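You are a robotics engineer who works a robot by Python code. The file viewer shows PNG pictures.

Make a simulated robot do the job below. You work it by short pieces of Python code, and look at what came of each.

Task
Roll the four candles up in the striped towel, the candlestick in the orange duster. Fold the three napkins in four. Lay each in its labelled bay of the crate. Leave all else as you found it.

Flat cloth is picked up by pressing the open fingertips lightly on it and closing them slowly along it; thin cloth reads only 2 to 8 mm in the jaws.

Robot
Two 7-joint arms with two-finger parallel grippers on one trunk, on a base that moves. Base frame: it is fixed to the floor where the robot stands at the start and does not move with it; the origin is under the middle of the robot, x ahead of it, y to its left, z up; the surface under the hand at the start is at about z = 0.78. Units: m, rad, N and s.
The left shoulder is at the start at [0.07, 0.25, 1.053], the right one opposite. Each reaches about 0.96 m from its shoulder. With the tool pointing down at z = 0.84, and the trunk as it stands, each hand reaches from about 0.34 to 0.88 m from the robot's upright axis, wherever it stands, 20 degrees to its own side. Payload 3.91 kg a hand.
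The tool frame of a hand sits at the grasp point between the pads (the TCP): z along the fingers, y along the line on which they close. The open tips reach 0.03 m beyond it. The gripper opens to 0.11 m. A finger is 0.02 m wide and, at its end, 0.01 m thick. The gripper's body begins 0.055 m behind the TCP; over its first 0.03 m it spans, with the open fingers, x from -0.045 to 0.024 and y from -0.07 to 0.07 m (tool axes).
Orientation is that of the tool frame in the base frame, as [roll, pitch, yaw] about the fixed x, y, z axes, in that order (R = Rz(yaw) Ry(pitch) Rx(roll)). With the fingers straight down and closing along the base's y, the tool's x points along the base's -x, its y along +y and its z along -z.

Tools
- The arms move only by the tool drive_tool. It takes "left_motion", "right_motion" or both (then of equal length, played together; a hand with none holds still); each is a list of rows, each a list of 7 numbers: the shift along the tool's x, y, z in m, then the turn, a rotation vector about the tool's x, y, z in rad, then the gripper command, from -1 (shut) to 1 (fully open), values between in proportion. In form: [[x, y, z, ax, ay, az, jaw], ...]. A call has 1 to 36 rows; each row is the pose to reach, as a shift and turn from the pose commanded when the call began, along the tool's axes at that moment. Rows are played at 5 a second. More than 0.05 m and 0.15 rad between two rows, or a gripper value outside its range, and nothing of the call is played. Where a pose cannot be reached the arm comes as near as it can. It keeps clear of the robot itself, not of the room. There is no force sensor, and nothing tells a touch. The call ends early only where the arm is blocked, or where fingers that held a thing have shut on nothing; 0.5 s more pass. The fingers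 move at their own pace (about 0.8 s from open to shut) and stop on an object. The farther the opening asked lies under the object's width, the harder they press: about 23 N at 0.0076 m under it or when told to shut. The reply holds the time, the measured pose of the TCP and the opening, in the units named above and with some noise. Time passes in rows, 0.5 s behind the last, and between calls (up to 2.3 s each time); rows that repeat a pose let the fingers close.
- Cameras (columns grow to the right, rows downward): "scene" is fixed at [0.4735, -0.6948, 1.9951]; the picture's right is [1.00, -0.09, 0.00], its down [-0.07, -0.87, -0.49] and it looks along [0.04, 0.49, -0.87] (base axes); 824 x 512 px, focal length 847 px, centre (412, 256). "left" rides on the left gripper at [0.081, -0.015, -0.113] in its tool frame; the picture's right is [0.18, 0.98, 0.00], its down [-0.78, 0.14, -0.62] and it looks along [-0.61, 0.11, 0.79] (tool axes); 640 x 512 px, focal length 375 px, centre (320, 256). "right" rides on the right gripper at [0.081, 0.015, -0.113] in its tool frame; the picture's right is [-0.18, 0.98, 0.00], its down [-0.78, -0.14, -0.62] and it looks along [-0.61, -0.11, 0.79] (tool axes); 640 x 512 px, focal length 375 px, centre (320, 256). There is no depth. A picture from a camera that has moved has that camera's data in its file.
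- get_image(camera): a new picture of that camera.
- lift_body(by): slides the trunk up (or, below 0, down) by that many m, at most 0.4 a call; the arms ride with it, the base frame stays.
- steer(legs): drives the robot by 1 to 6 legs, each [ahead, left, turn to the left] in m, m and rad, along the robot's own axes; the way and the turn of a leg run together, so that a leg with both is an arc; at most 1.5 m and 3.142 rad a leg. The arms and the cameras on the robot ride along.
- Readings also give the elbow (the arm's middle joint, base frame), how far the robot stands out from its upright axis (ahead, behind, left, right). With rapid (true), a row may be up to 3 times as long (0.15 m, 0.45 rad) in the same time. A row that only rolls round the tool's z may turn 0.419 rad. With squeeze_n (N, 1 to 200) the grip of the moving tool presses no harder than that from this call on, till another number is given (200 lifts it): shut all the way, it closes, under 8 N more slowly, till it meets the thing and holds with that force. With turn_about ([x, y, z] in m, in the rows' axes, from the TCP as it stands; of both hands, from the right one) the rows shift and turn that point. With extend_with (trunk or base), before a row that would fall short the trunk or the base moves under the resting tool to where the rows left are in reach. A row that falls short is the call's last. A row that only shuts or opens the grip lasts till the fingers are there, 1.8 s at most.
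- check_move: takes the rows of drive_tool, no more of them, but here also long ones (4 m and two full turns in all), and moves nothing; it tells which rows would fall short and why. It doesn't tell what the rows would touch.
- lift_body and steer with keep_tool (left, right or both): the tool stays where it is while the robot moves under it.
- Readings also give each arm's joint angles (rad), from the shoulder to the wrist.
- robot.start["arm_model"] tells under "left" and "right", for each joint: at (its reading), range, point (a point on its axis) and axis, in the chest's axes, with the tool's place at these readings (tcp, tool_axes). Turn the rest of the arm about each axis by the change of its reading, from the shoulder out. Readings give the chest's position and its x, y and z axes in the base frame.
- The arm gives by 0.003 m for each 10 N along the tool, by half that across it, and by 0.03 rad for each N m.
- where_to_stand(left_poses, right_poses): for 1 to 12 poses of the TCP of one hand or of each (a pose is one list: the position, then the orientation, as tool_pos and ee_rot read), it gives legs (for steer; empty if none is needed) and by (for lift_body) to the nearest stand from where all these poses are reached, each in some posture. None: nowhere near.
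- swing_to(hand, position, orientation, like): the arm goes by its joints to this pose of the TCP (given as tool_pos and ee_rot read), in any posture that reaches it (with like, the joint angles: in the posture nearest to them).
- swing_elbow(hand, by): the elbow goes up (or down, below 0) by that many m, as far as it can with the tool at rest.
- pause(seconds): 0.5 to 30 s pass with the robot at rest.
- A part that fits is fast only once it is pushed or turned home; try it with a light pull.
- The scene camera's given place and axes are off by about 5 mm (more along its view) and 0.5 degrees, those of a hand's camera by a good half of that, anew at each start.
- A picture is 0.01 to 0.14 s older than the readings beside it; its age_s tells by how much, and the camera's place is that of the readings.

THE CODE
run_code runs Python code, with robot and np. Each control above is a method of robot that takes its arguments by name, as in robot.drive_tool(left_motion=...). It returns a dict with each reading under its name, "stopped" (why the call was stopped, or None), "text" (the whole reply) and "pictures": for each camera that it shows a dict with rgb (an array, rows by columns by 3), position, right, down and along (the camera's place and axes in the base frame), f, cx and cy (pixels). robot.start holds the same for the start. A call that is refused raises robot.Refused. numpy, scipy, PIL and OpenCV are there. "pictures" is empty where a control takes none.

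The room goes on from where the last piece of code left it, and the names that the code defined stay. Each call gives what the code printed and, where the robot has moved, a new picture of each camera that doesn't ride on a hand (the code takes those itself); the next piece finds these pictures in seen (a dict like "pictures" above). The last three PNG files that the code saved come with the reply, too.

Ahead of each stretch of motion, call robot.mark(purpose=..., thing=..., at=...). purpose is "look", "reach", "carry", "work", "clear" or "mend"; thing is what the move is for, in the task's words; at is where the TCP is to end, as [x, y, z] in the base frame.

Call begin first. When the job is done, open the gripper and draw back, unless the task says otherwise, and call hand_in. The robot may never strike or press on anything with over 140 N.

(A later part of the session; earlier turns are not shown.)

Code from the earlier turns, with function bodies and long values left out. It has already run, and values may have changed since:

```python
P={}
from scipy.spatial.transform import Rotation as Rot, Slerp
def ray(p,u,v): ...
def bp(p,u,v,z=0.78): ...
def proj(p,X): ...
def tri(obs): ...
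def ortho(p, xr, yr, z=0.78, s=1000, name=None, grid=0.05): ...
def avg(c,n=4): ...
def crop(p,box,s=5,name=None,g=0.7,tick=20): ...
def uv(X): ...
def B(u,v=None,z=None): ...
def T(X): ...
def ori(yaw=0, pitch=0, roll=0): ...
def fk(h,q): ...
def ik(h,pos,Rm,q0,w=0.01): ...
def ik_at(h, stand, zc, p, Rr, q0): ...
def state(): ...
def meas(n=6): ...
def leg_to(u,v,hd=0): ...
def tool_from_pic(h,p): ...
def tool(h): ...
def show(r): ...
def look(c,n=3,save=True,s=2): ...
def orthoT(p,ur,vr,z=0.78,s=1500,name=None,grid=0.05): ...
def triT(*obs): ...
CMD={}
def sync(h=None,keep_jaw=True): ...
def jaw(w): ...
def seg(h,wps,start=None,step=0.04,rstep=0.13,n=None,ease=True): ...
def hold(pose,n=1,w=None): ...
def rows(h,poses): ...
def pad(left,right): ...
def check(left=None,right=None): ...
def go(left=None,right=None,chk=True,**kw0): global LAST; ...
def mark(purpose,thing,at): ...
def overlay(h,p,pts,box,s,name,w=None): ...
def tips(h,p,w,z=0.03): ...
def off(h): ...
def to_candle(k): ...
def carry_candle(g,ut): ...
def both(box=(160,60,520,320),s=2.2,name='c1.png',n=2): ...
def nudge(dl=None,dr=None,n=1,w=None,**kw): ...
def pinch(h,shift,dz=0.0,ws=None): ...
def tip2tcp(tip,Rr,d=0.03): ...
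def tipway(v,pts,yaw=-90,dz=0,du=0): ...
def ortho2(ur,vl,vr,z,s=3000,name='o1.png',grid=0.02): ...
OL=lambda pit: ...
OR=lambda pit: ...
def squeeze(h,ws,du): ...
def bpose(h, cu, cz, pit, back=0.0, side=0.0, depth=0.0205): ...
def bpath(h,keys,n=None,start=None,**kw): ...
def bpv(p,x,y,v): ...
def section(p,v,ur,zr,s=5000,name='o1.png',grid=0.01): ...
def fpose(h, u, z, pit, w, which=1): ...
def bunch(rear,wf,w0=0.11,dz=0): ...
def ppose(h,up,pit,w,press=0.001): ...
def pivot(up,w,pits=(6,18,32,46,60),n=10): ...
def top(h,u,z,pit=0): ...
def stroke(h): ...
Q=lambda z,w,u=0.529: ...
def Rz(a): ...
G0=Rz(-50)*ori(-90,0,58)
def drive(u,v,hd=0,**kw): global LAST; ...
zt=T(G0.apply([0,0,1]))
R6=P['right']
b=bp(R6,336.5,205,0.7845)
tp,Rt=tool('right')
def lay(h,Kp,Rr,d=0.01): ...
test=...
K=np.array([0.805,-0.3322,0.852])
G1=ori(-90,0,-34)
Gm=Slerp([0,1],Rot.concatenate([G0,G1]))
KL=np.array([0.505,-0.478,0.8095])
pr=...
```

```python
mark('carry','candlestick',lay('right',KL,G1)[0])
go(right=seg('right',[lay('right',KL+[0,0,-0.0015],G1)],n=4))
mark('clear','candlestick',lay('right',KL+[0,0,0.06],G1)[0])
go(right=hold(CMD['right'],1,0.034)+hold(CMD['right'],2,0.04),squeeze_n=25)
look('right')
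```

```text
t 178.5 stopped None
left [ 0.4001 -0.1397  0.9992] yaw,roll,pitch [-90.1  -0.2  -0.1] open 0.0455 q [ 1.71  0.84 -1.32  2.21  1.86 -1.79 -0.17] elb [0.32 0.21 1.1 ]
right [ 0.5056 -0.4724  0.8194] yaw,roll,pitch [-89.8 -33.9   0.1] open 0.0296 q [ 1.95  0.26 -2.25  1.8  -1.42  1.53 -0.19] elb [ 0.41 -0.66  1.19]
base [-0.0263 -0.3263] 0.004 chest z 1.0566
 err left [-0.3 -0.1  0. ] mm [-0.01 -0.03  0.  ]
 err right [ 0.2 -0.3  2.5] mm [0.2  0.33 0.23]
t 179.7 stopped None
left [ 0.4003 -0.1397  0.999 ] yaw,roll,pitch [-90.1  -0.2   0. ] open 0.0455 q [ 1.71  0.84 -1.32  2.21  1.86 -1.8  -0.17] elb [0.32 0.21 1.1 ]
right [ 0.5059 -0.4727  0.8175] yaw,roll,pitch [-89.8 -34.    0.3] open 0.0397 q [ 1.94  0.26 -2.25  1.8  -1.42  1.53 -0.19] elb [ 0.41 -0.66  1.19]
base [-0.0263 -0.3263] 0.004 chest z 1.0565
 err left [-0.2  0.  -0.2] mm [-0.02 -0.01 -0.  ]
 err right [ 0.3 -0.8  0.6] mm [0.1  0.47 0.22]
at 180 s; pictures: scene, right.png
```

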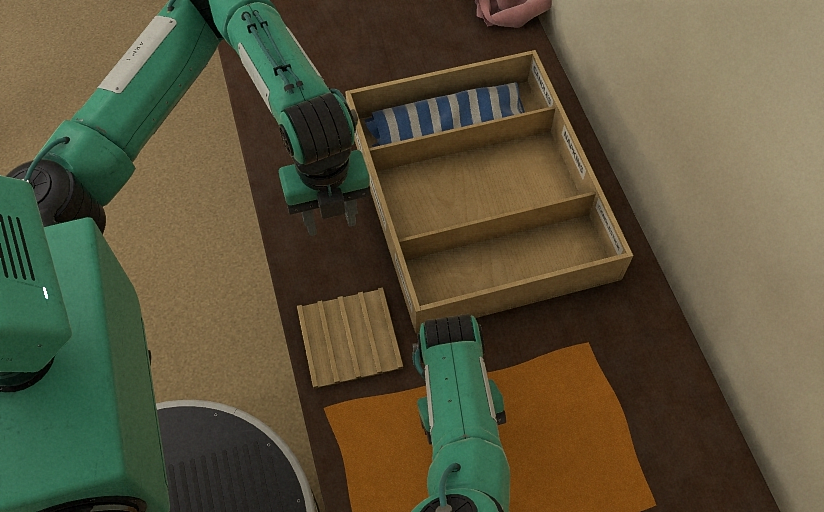

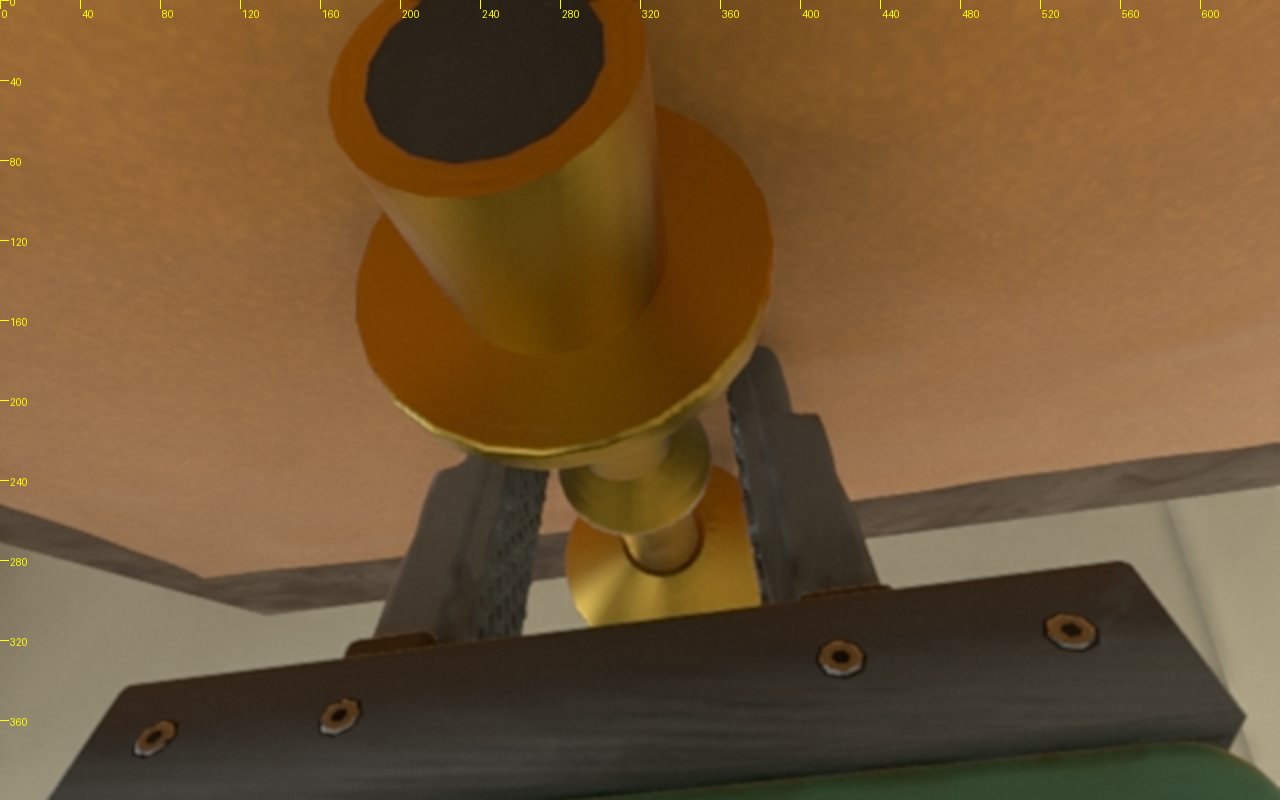

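```python
sync()
c=CMD['right'][0];z1=T(G1.apply([0,0,1]))
pr=seg('right',[(c-z1*0.035+[0,0,0.01],),((0.48,-0.47,0.90),ori(-90,0,-20)),((0.37,-0.56,0.885),ori(-90)),((0.342,-0.573,0.835),ori(-90),0.04)],step=0.03)
pl=hold(CMD['left'],4)+seg('left',[((0.36,-0.31,0.92),),((0.342,-0.362,0.835),ori(-90),0.04)],n=len(pr)-3)
mark('reach','orange duster',pl[-1][0])
go(pl,pr)
both((0,0,640,340),1.25,'c2.png')
ortho2((0.28,0.56),(-0.46,-0.26),(-0.66,-0.46),0.782,3500)
crop(look('scene',3,False),(340,330,600,512),4,'c1.png')
```

```text
t 183.6 stopped None
left [ 0.3424 -0.3615  0.835 ] yaw,roll,pitch [-89.6  -0.1  -0.1] open 0.0397 q [ 1.52  0.23 -1.61  2.12  1.49 -1.56  0.32] elb [ 0.43 -0.    1.03]
right [ 0.3425 -0.5721  0.8351] yaw,roll,pitch [-90.    0.   -0.1] open 0.0397 q [ 2.    1.05 -2.17  2.46 -1.61  1.27 -0.21] elb [ 0.25 -0.91  1.14]
base [-0.0263 -0.3264] 0.004 chest z 1.0566
 err left [ 0.6 -0.3 -0.2] mm [ 0.01 -0.1   0.37]
 err right [ 0.   0.6 -0.5] mm [ 0.12 -0.03  0.1 ]
at 184 s; pictures: scene, c2.png, o1.png, c1.png
```

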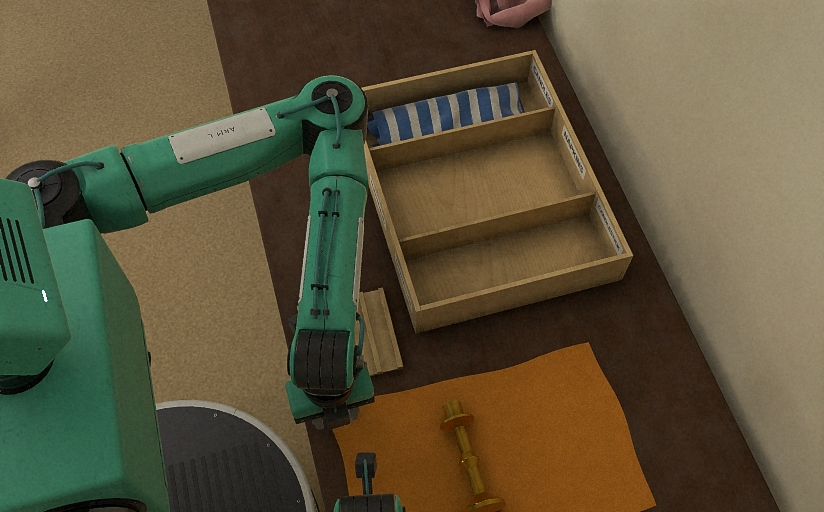

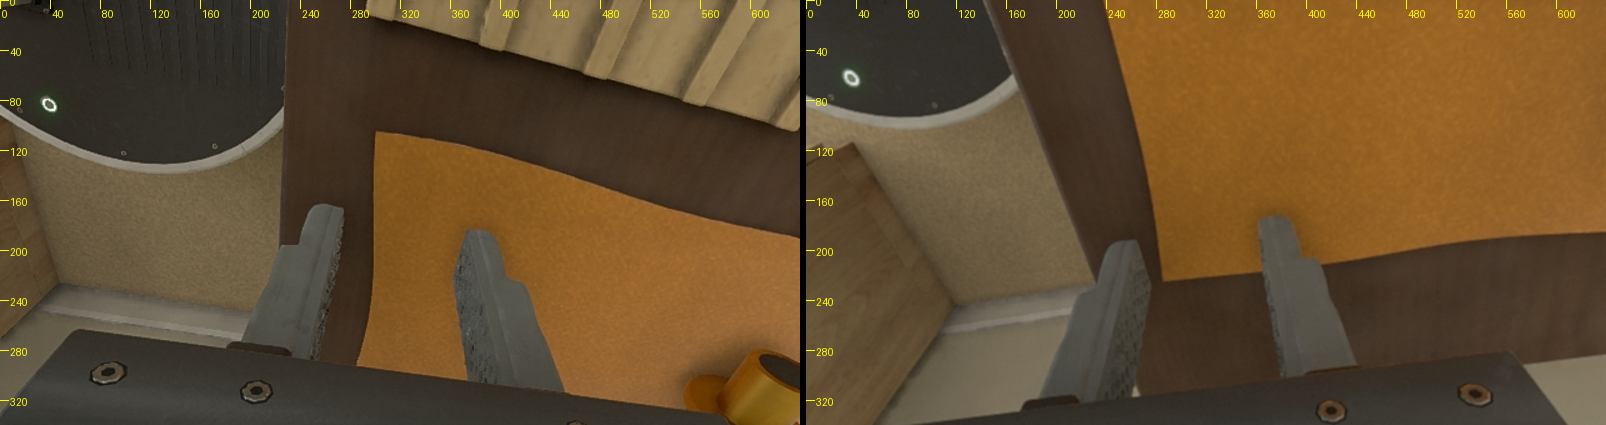

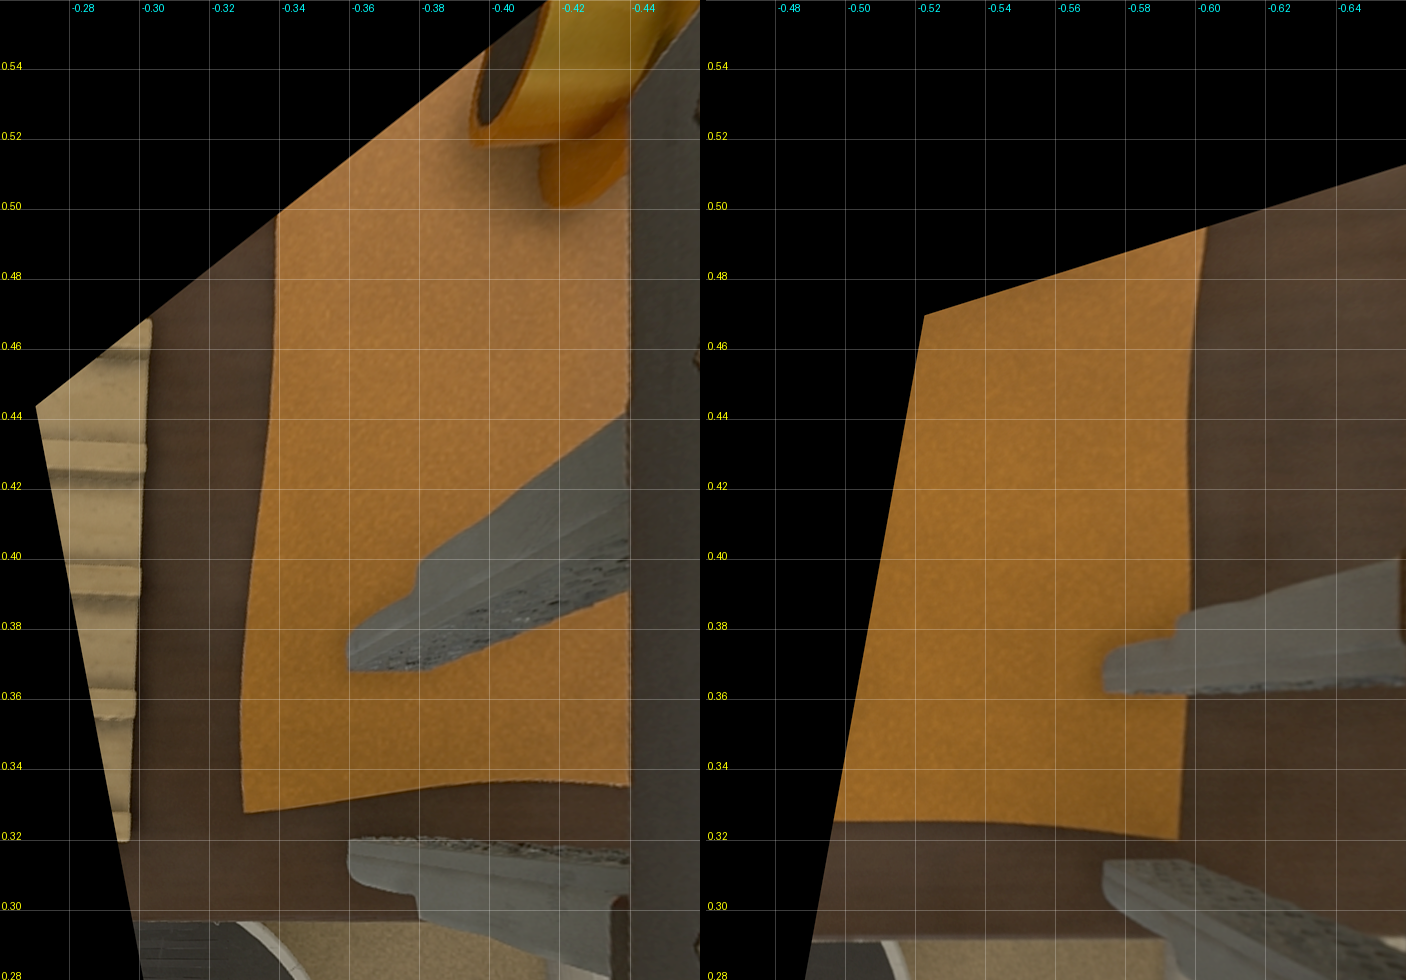

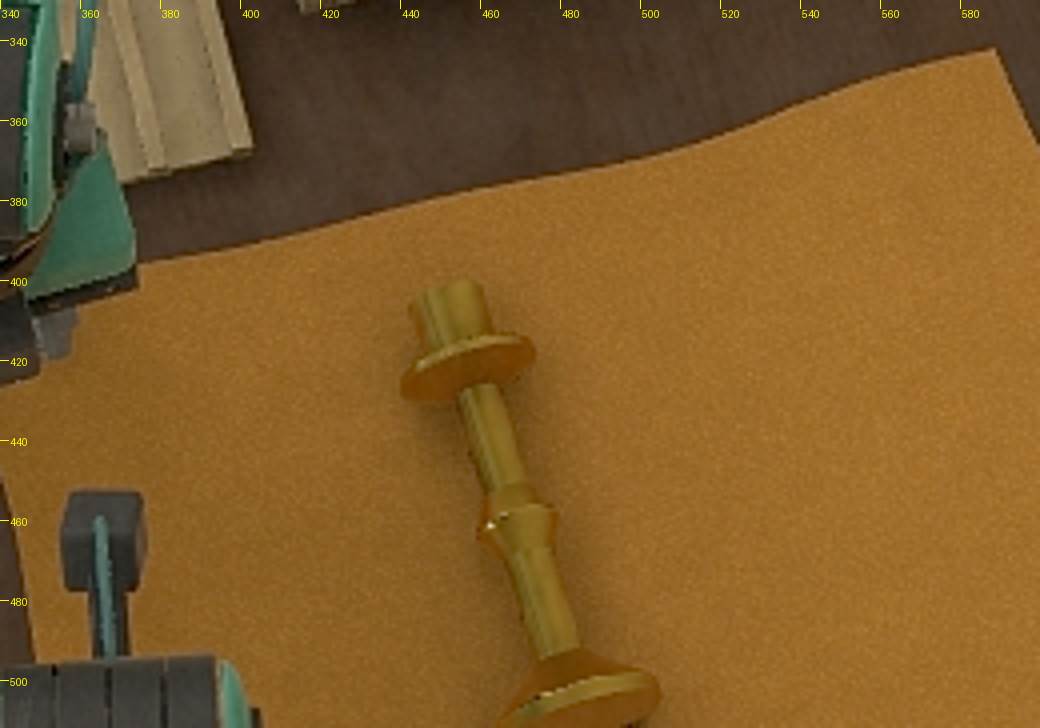

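```python
def press(tl,tr,n=4):
    pl=seg('left',[(np.array(tl)+[0,0,0.008],),(tl,)],n=n) if tl is not None else None
    pr=seg('right',[(np.array(tr)+[0,0,0.008],),(tr,)],n=n) if tr is not None else None
    go(pl,pr)
    return [off(h)[2] for h in ['left','right']]
sync()
mark('reach','orange duster',(0.348,-0.362,0.81))
e=press((0.348,-0.362,0.8103),(0.3405,-0.573,0.809))
print(e)
assert min(e)>0.0007
go(pinch('left',[0.02,0,0],e[0]-0.0017),pinch('right',[0.02,0,0],e[1]-0.0017),squeeze_n=25)
both((0,0,640,340),1.25,'c2.png')
```

```text
t 184.7 stopped None
left [ 0.3479 -0.3619  0.8129] yaw,roll,pitch [-89.6  -0.1  -0.3] open 0.0397 q [ 1.48  0.23 -1.65  2.1   1.44 -1.53  0.3 ] elb [ 0.43 -0.    1.02]
right [ 0.341  -0.5724  0.8123] yaw,roll,pitch [-90.    0.   -0.4] open 0.0397 q [ 1.93  1.05 -2.17  2.46 -1.69  1.25 -0.19] elb [ 0.25 -0.91  1.12]
base [-0.0263 -0.3263] 0.004 chest z 1.0567
 err left [-0.4 -0.3  2.3] mm [ 0.   -0.19 -0.04]
 err right [0.  0.2 2.9] mm [-0.02 -0.37  0.01]
[np.float64(0.002255803522846267), np.float64(0.0028622622467637804)]
t 186.2 stopped None
left [ 0.3655 -0.3618  0.8131] yaw,roll,pitch [-89.6   0.   -0.2] open 0.0078 q [ 1.48  0.24 -1.64  2.06  1.45 -1.53  0.25] elb [0.43 0.   1.02]
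right [ 0.3585 -0.5724  0.8124] yaw,roll,pitch [-89.9  -0.1  -0.5] open 0.0078 q [ 1.92  1.03 -2.15  2.41 -1.67  1.25 -0.22] elb [ 0.26 -0.91  1.12]
base [-0.0263 -0.3263] 0.004 chest z 1.0564
 err left [-1.2 -0.5  1.9] mm [ 0.02 -0.06  0.04]
 err right [-1.2  0.2  1.8] mm [-0.12 -0.43  0.06]
at 186 s; pictures: scene, c2.png
```

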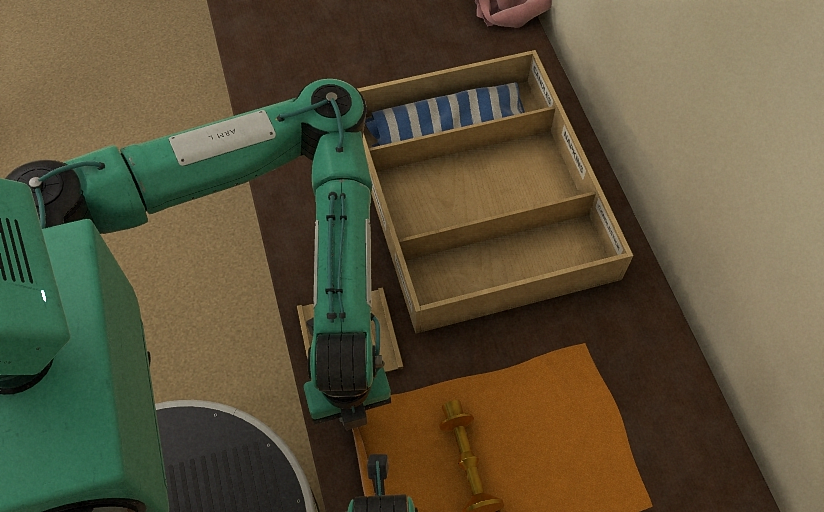

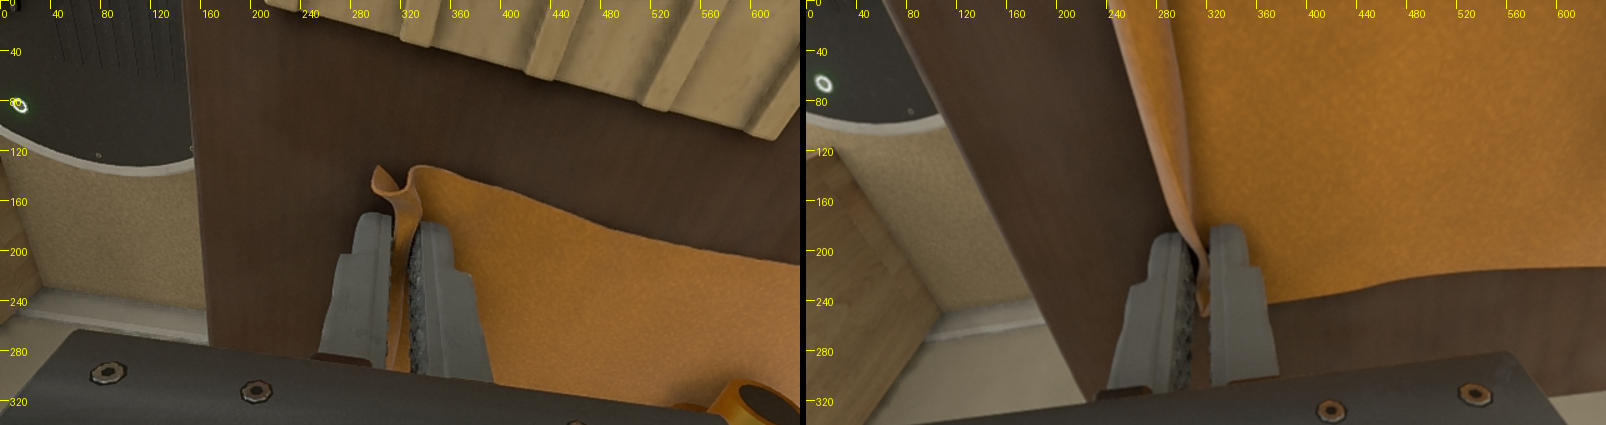

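```python
pts=[(0.375,0.82,0),(0.42,0.868,5),(0.48,0.888,12),(0.545,0.872,22),(0.585,0.842,30),(0.593,0.815,36)]
pl=seg('left',tipway(-0.362,pts,du=0.002),n=15);pr=seg('right',tipway(-0.573,pts,dz=-0.001,du=-0.002),n=15)
mark('work','orange duster',pl[-1][0])
go(pl,pr)
both((0,0,640,340),1.25,'c2.png');crop(look('scene',3,False),(380,330,640,512),4,'c1.png')
section(P['left'],-0.39,(0.46,0.64),(0.76,0.9),5000)
```

```text
t 189.8 stopped None
left [ 0.6134 -0.3629  0.8398] yaw,roll,pitch [-90.    0.2  35.9] open 0.0026 q [ 1.46 -0.08 -1.5   0.69  1.88 -1.98 -0.73] elb [ 0.44 -0.12  1.01]
right [ 0.6087 -0.5733  0.8407] yaw,roll,pitch [-90.4  -0.2  35.5] open 0.0075 q [ 1.71  0.5  -2.02  1.13 -0.96  1.81 -1.  ] elb [ 0.4  -0.75  1.1 ]
base [-0.0263 -0.3263] 0.004 chest z 1.0563
 err left [ 0.5 -1.   0. ] mm [-0.13  0.12 -0.18]
 err right [-0.4 -1.1  2. ] mm [-0.1  -0.31 -0.13]
at 190 s; pictures: scene, c2.png, c1.png, o1.png
```

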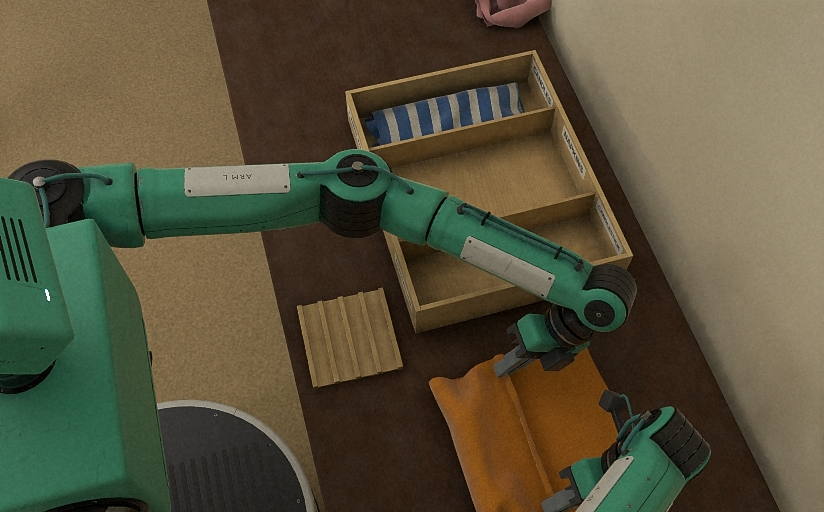

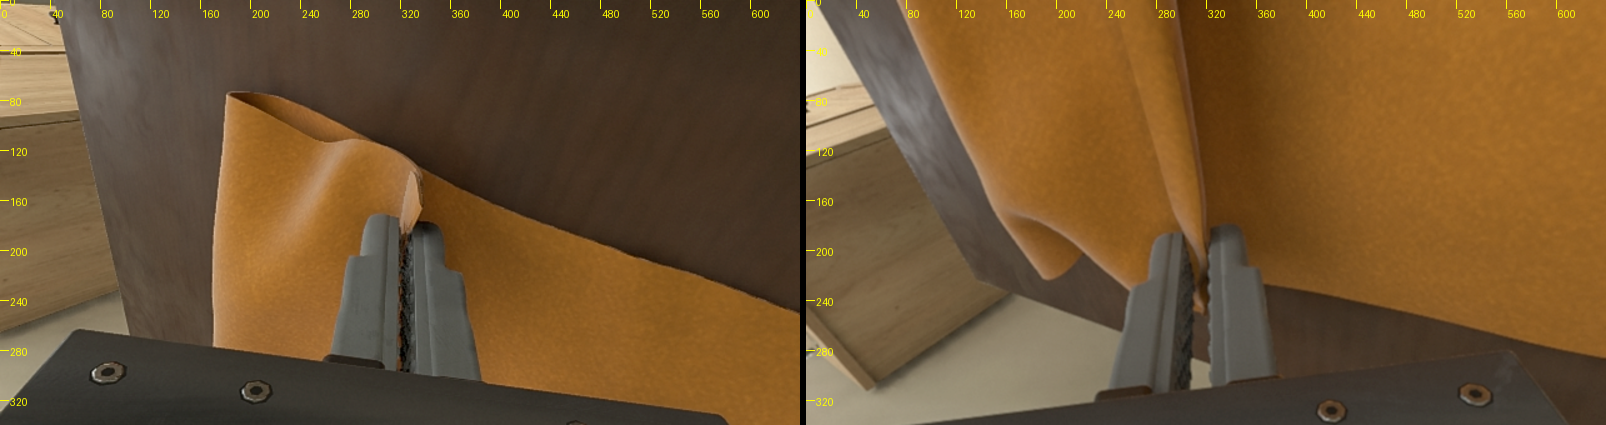

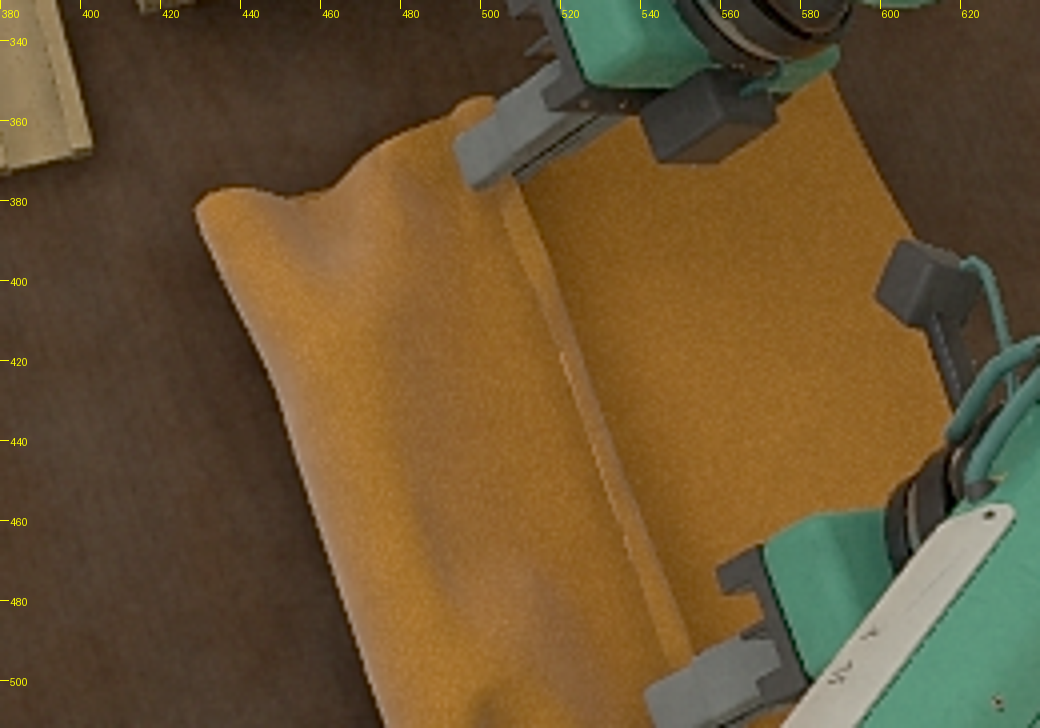

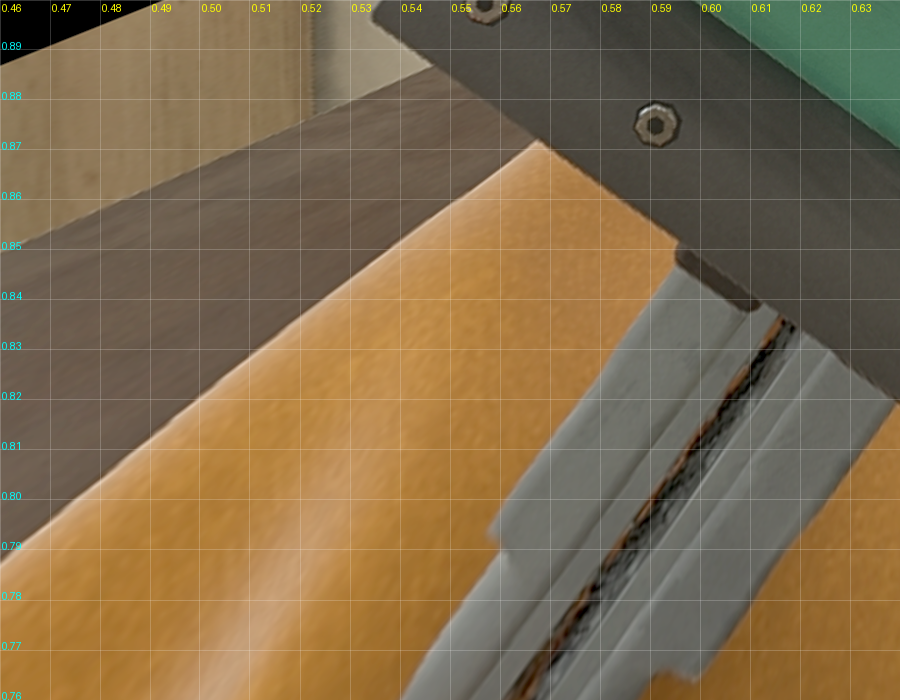

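```python
S=P['scene'];print([T(bp(S,*px,0.812)) for px in [(474,505),(450,430),(429,383)]])
pl=seg('left',tipway(-0.362,[(0.583,0.798,36),(0.56,0.793,36),(0.530,0.7925,36)],du=0.002),n=7)
pr=seg('right',tipway(-0.573,[(0.587,0.798,36),(0.572,0.793,36),(0.550,0.7925,36)],dz=-0.002,du=-0.002),n=7)
mark('work','orange duster',pl[-1][0])
go(pl,pr)
both((0,0,640,340),1.25,'c2.png');crop(look('scene',3,False),(380,330,640,512),4,'c1.png')
```

```text
[array([ 0.4895, -0.5292,  0.812 ]), array([ 0.4893, -0.4185,  0.812 ]), array([ 0.4807, -0.3415,  0.812 ])]
t 191.9 stopped None
left [ 0.5496 -0.3626  0.8173] yaw,roll,pitch [-90.2  -0.   36.1] open 0.0026 q [ 1.44  0.08 -1.57  1.07  2.   -1.83 -0.53] elb [ 0.44 -0.06  1.  ]
right [ 0.5667 -0.5743  0.8167] yaw,roll,pitch [-90.3  -0.   35.6] open 0.0075 q [ 1.71  0.58 -2.04  1.32 -0.97  1.72 -0.93] elb [ 0.39 -0.78  1.1 ]
base [-0.0263 -0.3263] 0.004 chest z 1.0568
 err left [-0.1 -1.5  0.1] mm [-0.13  0.14 -0.1 ]
 err right [ 0.5 -1.6  1.6] mm [-0.07 -0.37 -0.15]
at 192 s; pictures: scene, c2.png, c1.png
```

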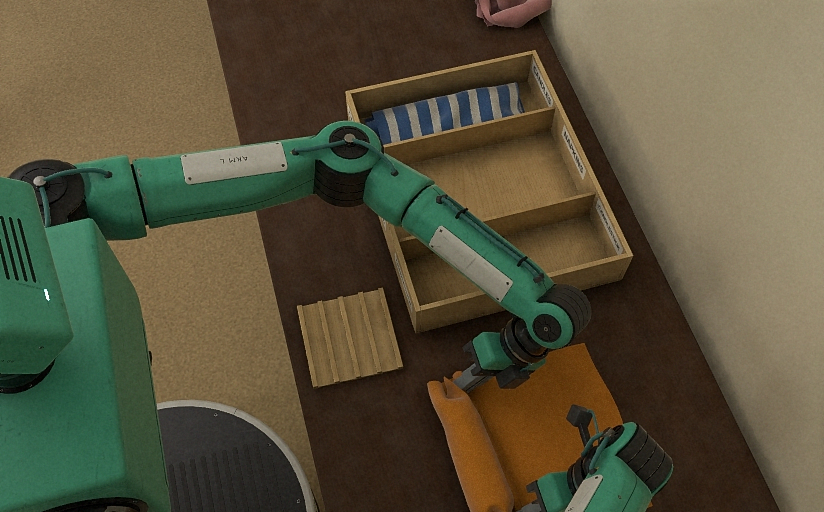

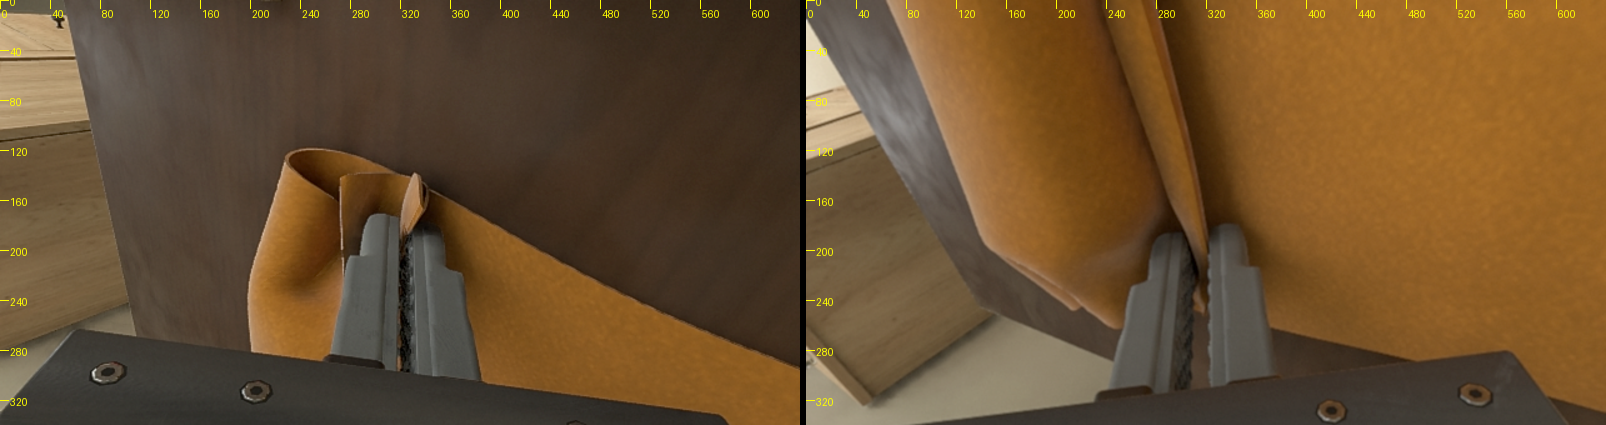

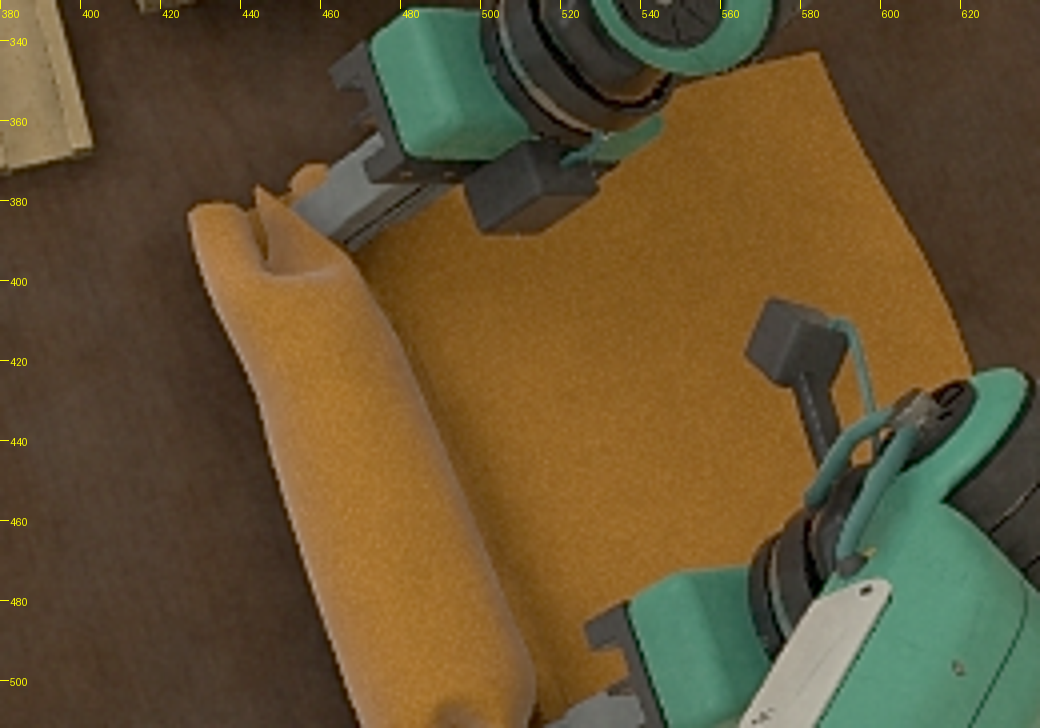

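```python
cl,cr=CMD['left'],CMD['right']
pr=seg('right',[(cr[0]+[-0.012,0,0],)],n=2,ease=False);pl=hold(cl,2)
pl+=seg('left',[(cl[0]+[0,0,0.005],None,0.02)],n=2,ease=False);pr+=seg('right',[(pr[-1][0]+[0,0,0.004],None,0.022)],start=pr[-1],n=2,ease=False)
OL2=lambda pit=0:ori(-90,pit,-8)
OR2=lambda pit=0:ori(0,pit,0)
pl+=seg('left',[(pl[-1][0]+[0.035,0.008,0.03],None,0.02),((0.57,-0.385,0.905),ori(-90,15,-5),0.015),((0.49,-0.41,0.895),OL2(),0.0)],start=pl[-1],n=16)
pr+=seg('right',[(pr[-1][0]+[0.035,-0.008,0.03],None,0.022),((0.575,-0.575,0.91),ori(-60,15,0),0.015),((0.488,-0.546,0.90),OR2(),0.0)],start=pr[-1],n=16)
mark('reach','candlestick in orange duster',pl[-1][0])
go(pl,pr)
both((0,0,640,340),1.25,'c2.png');crop(look('scene',3,False),(380,330,640,512),4,'c1.png')
ortho2((0.42,0.66),(-0.52,-0.30),(-0.66,-0.44),0.812,3500)
```

```text
t 196.4 stopped None
left [ 0.4897 -0.4096  0.8957] yaw,roll,pitch [-90.4  -8.3   0.4] open 0.0 q [ 1.63  0.2  -1.57  1.69  1.65 -1.44 -0.09] elb [ 0.44 -0.01  1.08]
right [ 0.4883 -0.5466  0.9007] yaw,roll,pitch [-0.1 -0.1 -0.2] open 0.0 q [ 1.88  0.87 -1.85  2.03 -1.42  1.45 -2.01] elb [ 0.31 -0.87  1.14]
base [-0.0263 -0.3263] 0.004 chest z 1.0565
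 err left [-0.1 -0.5  0.4] mm [-0.17  0.35 -0.42]
 err right [ 0.3 -0.6  0.3] mm [ 0.02 -0.22 -0.09]
at 196 s; pictures: scene, c2.png, c1.png, o1.png
```

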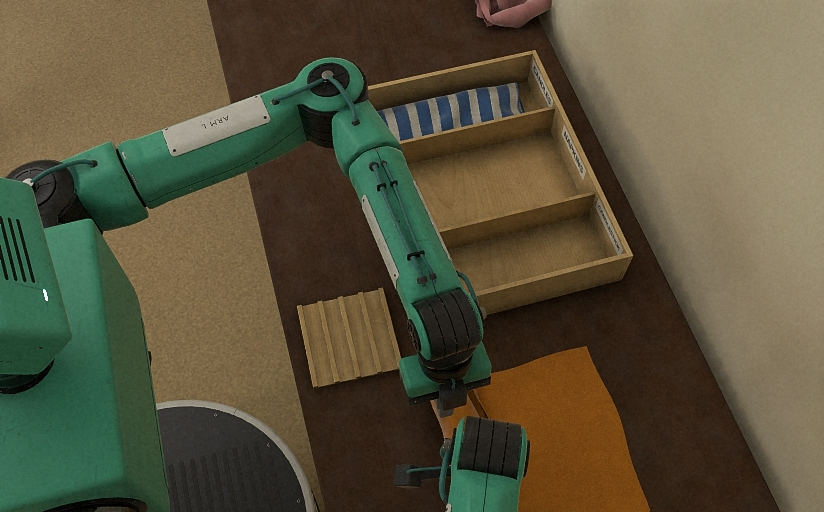

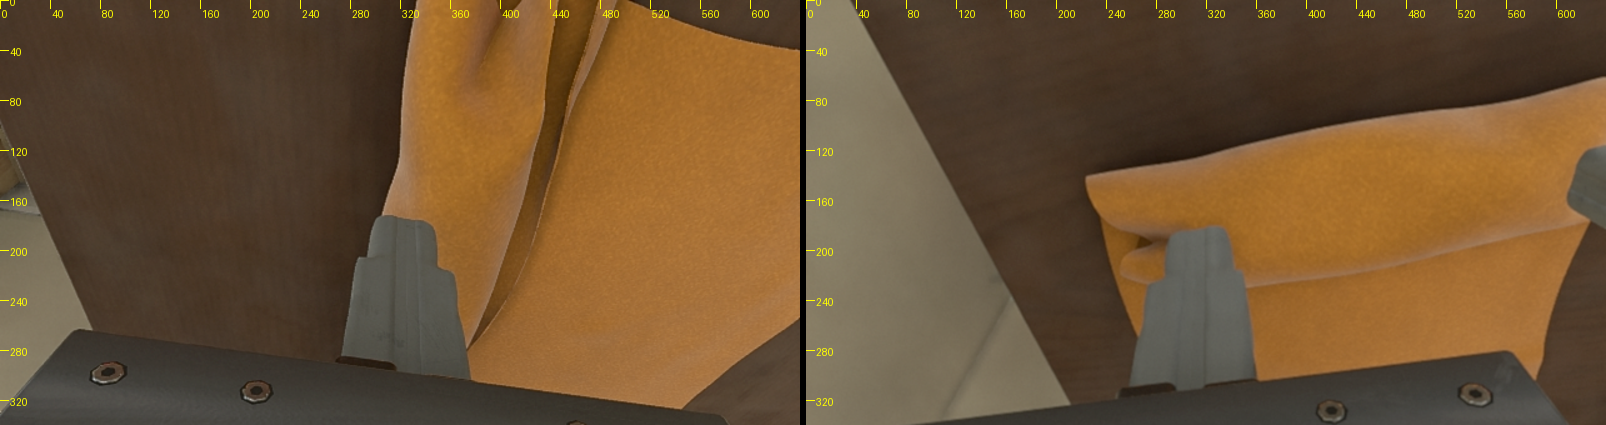

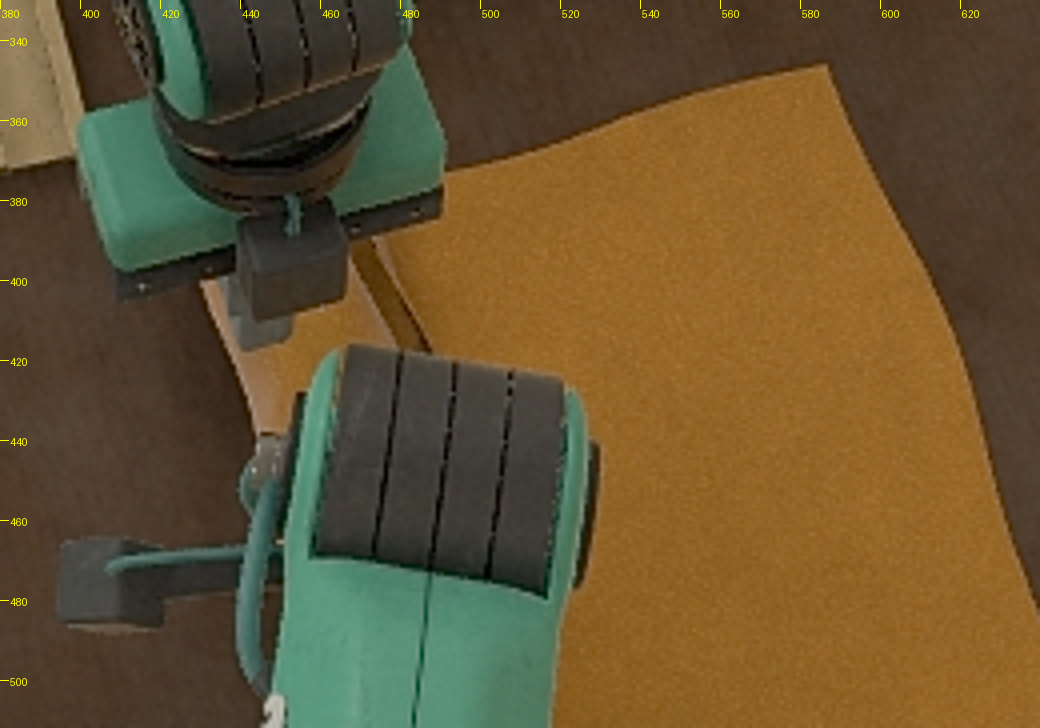

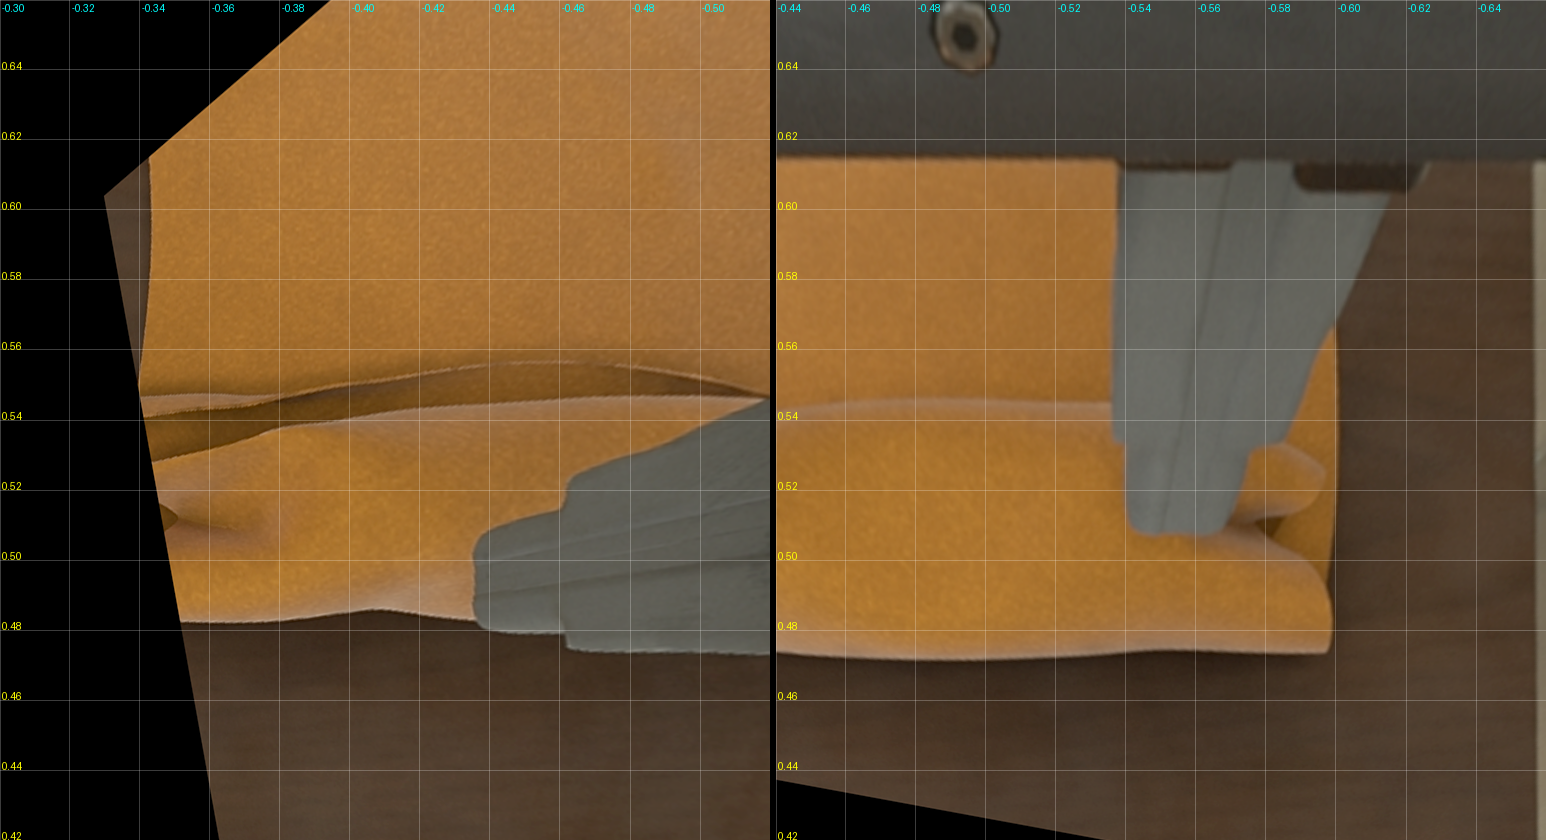

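```python
sync()
def wstroke(h,uc,v,lay=0,psi=(-60,55),n=12,itf=0.0015,first=False):
    a,rho,r,zc,rr,O=(0.0075,0.003,0.027,0.8081,0.029,OL2()) if h=='left' else (0.0095,0.001,0.0315,0.8119,0.0308,OR2())
    r=r+lay;zc=zc+lay
    def pt(ps,gap):
        s=r*np.radians(ps);al=np.sign(s)*max(0,abs(s)-a)/(r+rho);x=np.clip(s,-a,a)
        R_=r+rho+gap
        return np.array([uc+rr*np.radians(ps-psi[0])+x+R_*np.sin(al),v,zc+R_*np.cos(al)-rho])
    W=lambda X:[tip2tcp(X,O),O,0.0]
    app=seg(h,[W(pt(psi[0],0.012)),W(pt(psi[0],-itf))],n=4 if first else 7) if first else None
    body=[W(pt(ps,-itf)) for ps in np.linspace(psi[0],psi[1],n+1)[1:]]
    return W(pt(psi[0],0.012)),W(pt(psi[0],-itf)),body,uc+rr*np.radians(psi[1]-psi[0])
def do_stroke(ul,vl,ur,vr,lay=0,**kw):
    out={}
    for h,uc,v in [('left',ul,vl),('right',ur,vr)]:
        a,b,body,un=wstroke(h,uc,v,lay,**kw)
        p=seg(h,[a,b],n=4)+body
        e=p[-1];nx=wstroke(h,un,v,lay,**kw)[0]
        p+=seg(h,[(e[0]+[0,0,0.018],),(np.array([nx[0][0]+0.005,v,e[0][2]+0.024]),)],start=e,n=6)
        out[h]=p;print(h,'new centre',un)
    mark('work','candlestick in orange duster',out['left'][-7][0])
    go(out['left'],out['right'])
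    both((0,0,640,340),1.25,'c2.png');crop(look('scene',3,False),(420,330,680,512),4,'c1.png')
do_stroke(0.5135,-0.412,0.5085,-0.5465)
ortho2((0.48,0.72),(-0.52,-0.30),(-0.66,-0.44),0.812,3500)
```

```text
left new centre 0.5717067305540109
right new centre 0.570319562105639
t 201.2 stopped None
left [ 0.5424 -0.4115  0.8822] yaw,roll,pitch [-89.8  -7.9  -0.2] open 0.0 q [ 1.61  0.17 -1.58  1.53  1.63 -1.43 -0.22] elb [ 0.44 -0.03  1.07]
right [ 0.5362 -0.5461  0.8906] yaw,roll,pitch [-0.3 -0.1 -0.2] open 0.0 q [ 1.84  0.81 -1.86  1.88 -1.42  1.44 -2.1 ] elb [ 0.33 -0.85  1.13]
base [-0.0263 -0.3263] 0.004 chest z 1.0566
 err left [ 0.  -0.3 -0.3] mm [ 0.19 -0.21  0.07]
 err right [-0.2  0.1  0.3] mm [ 0.02 -0.19 -0.27]
at 201 s; pictures: scene, c2.png, c1.png, o1.png
```

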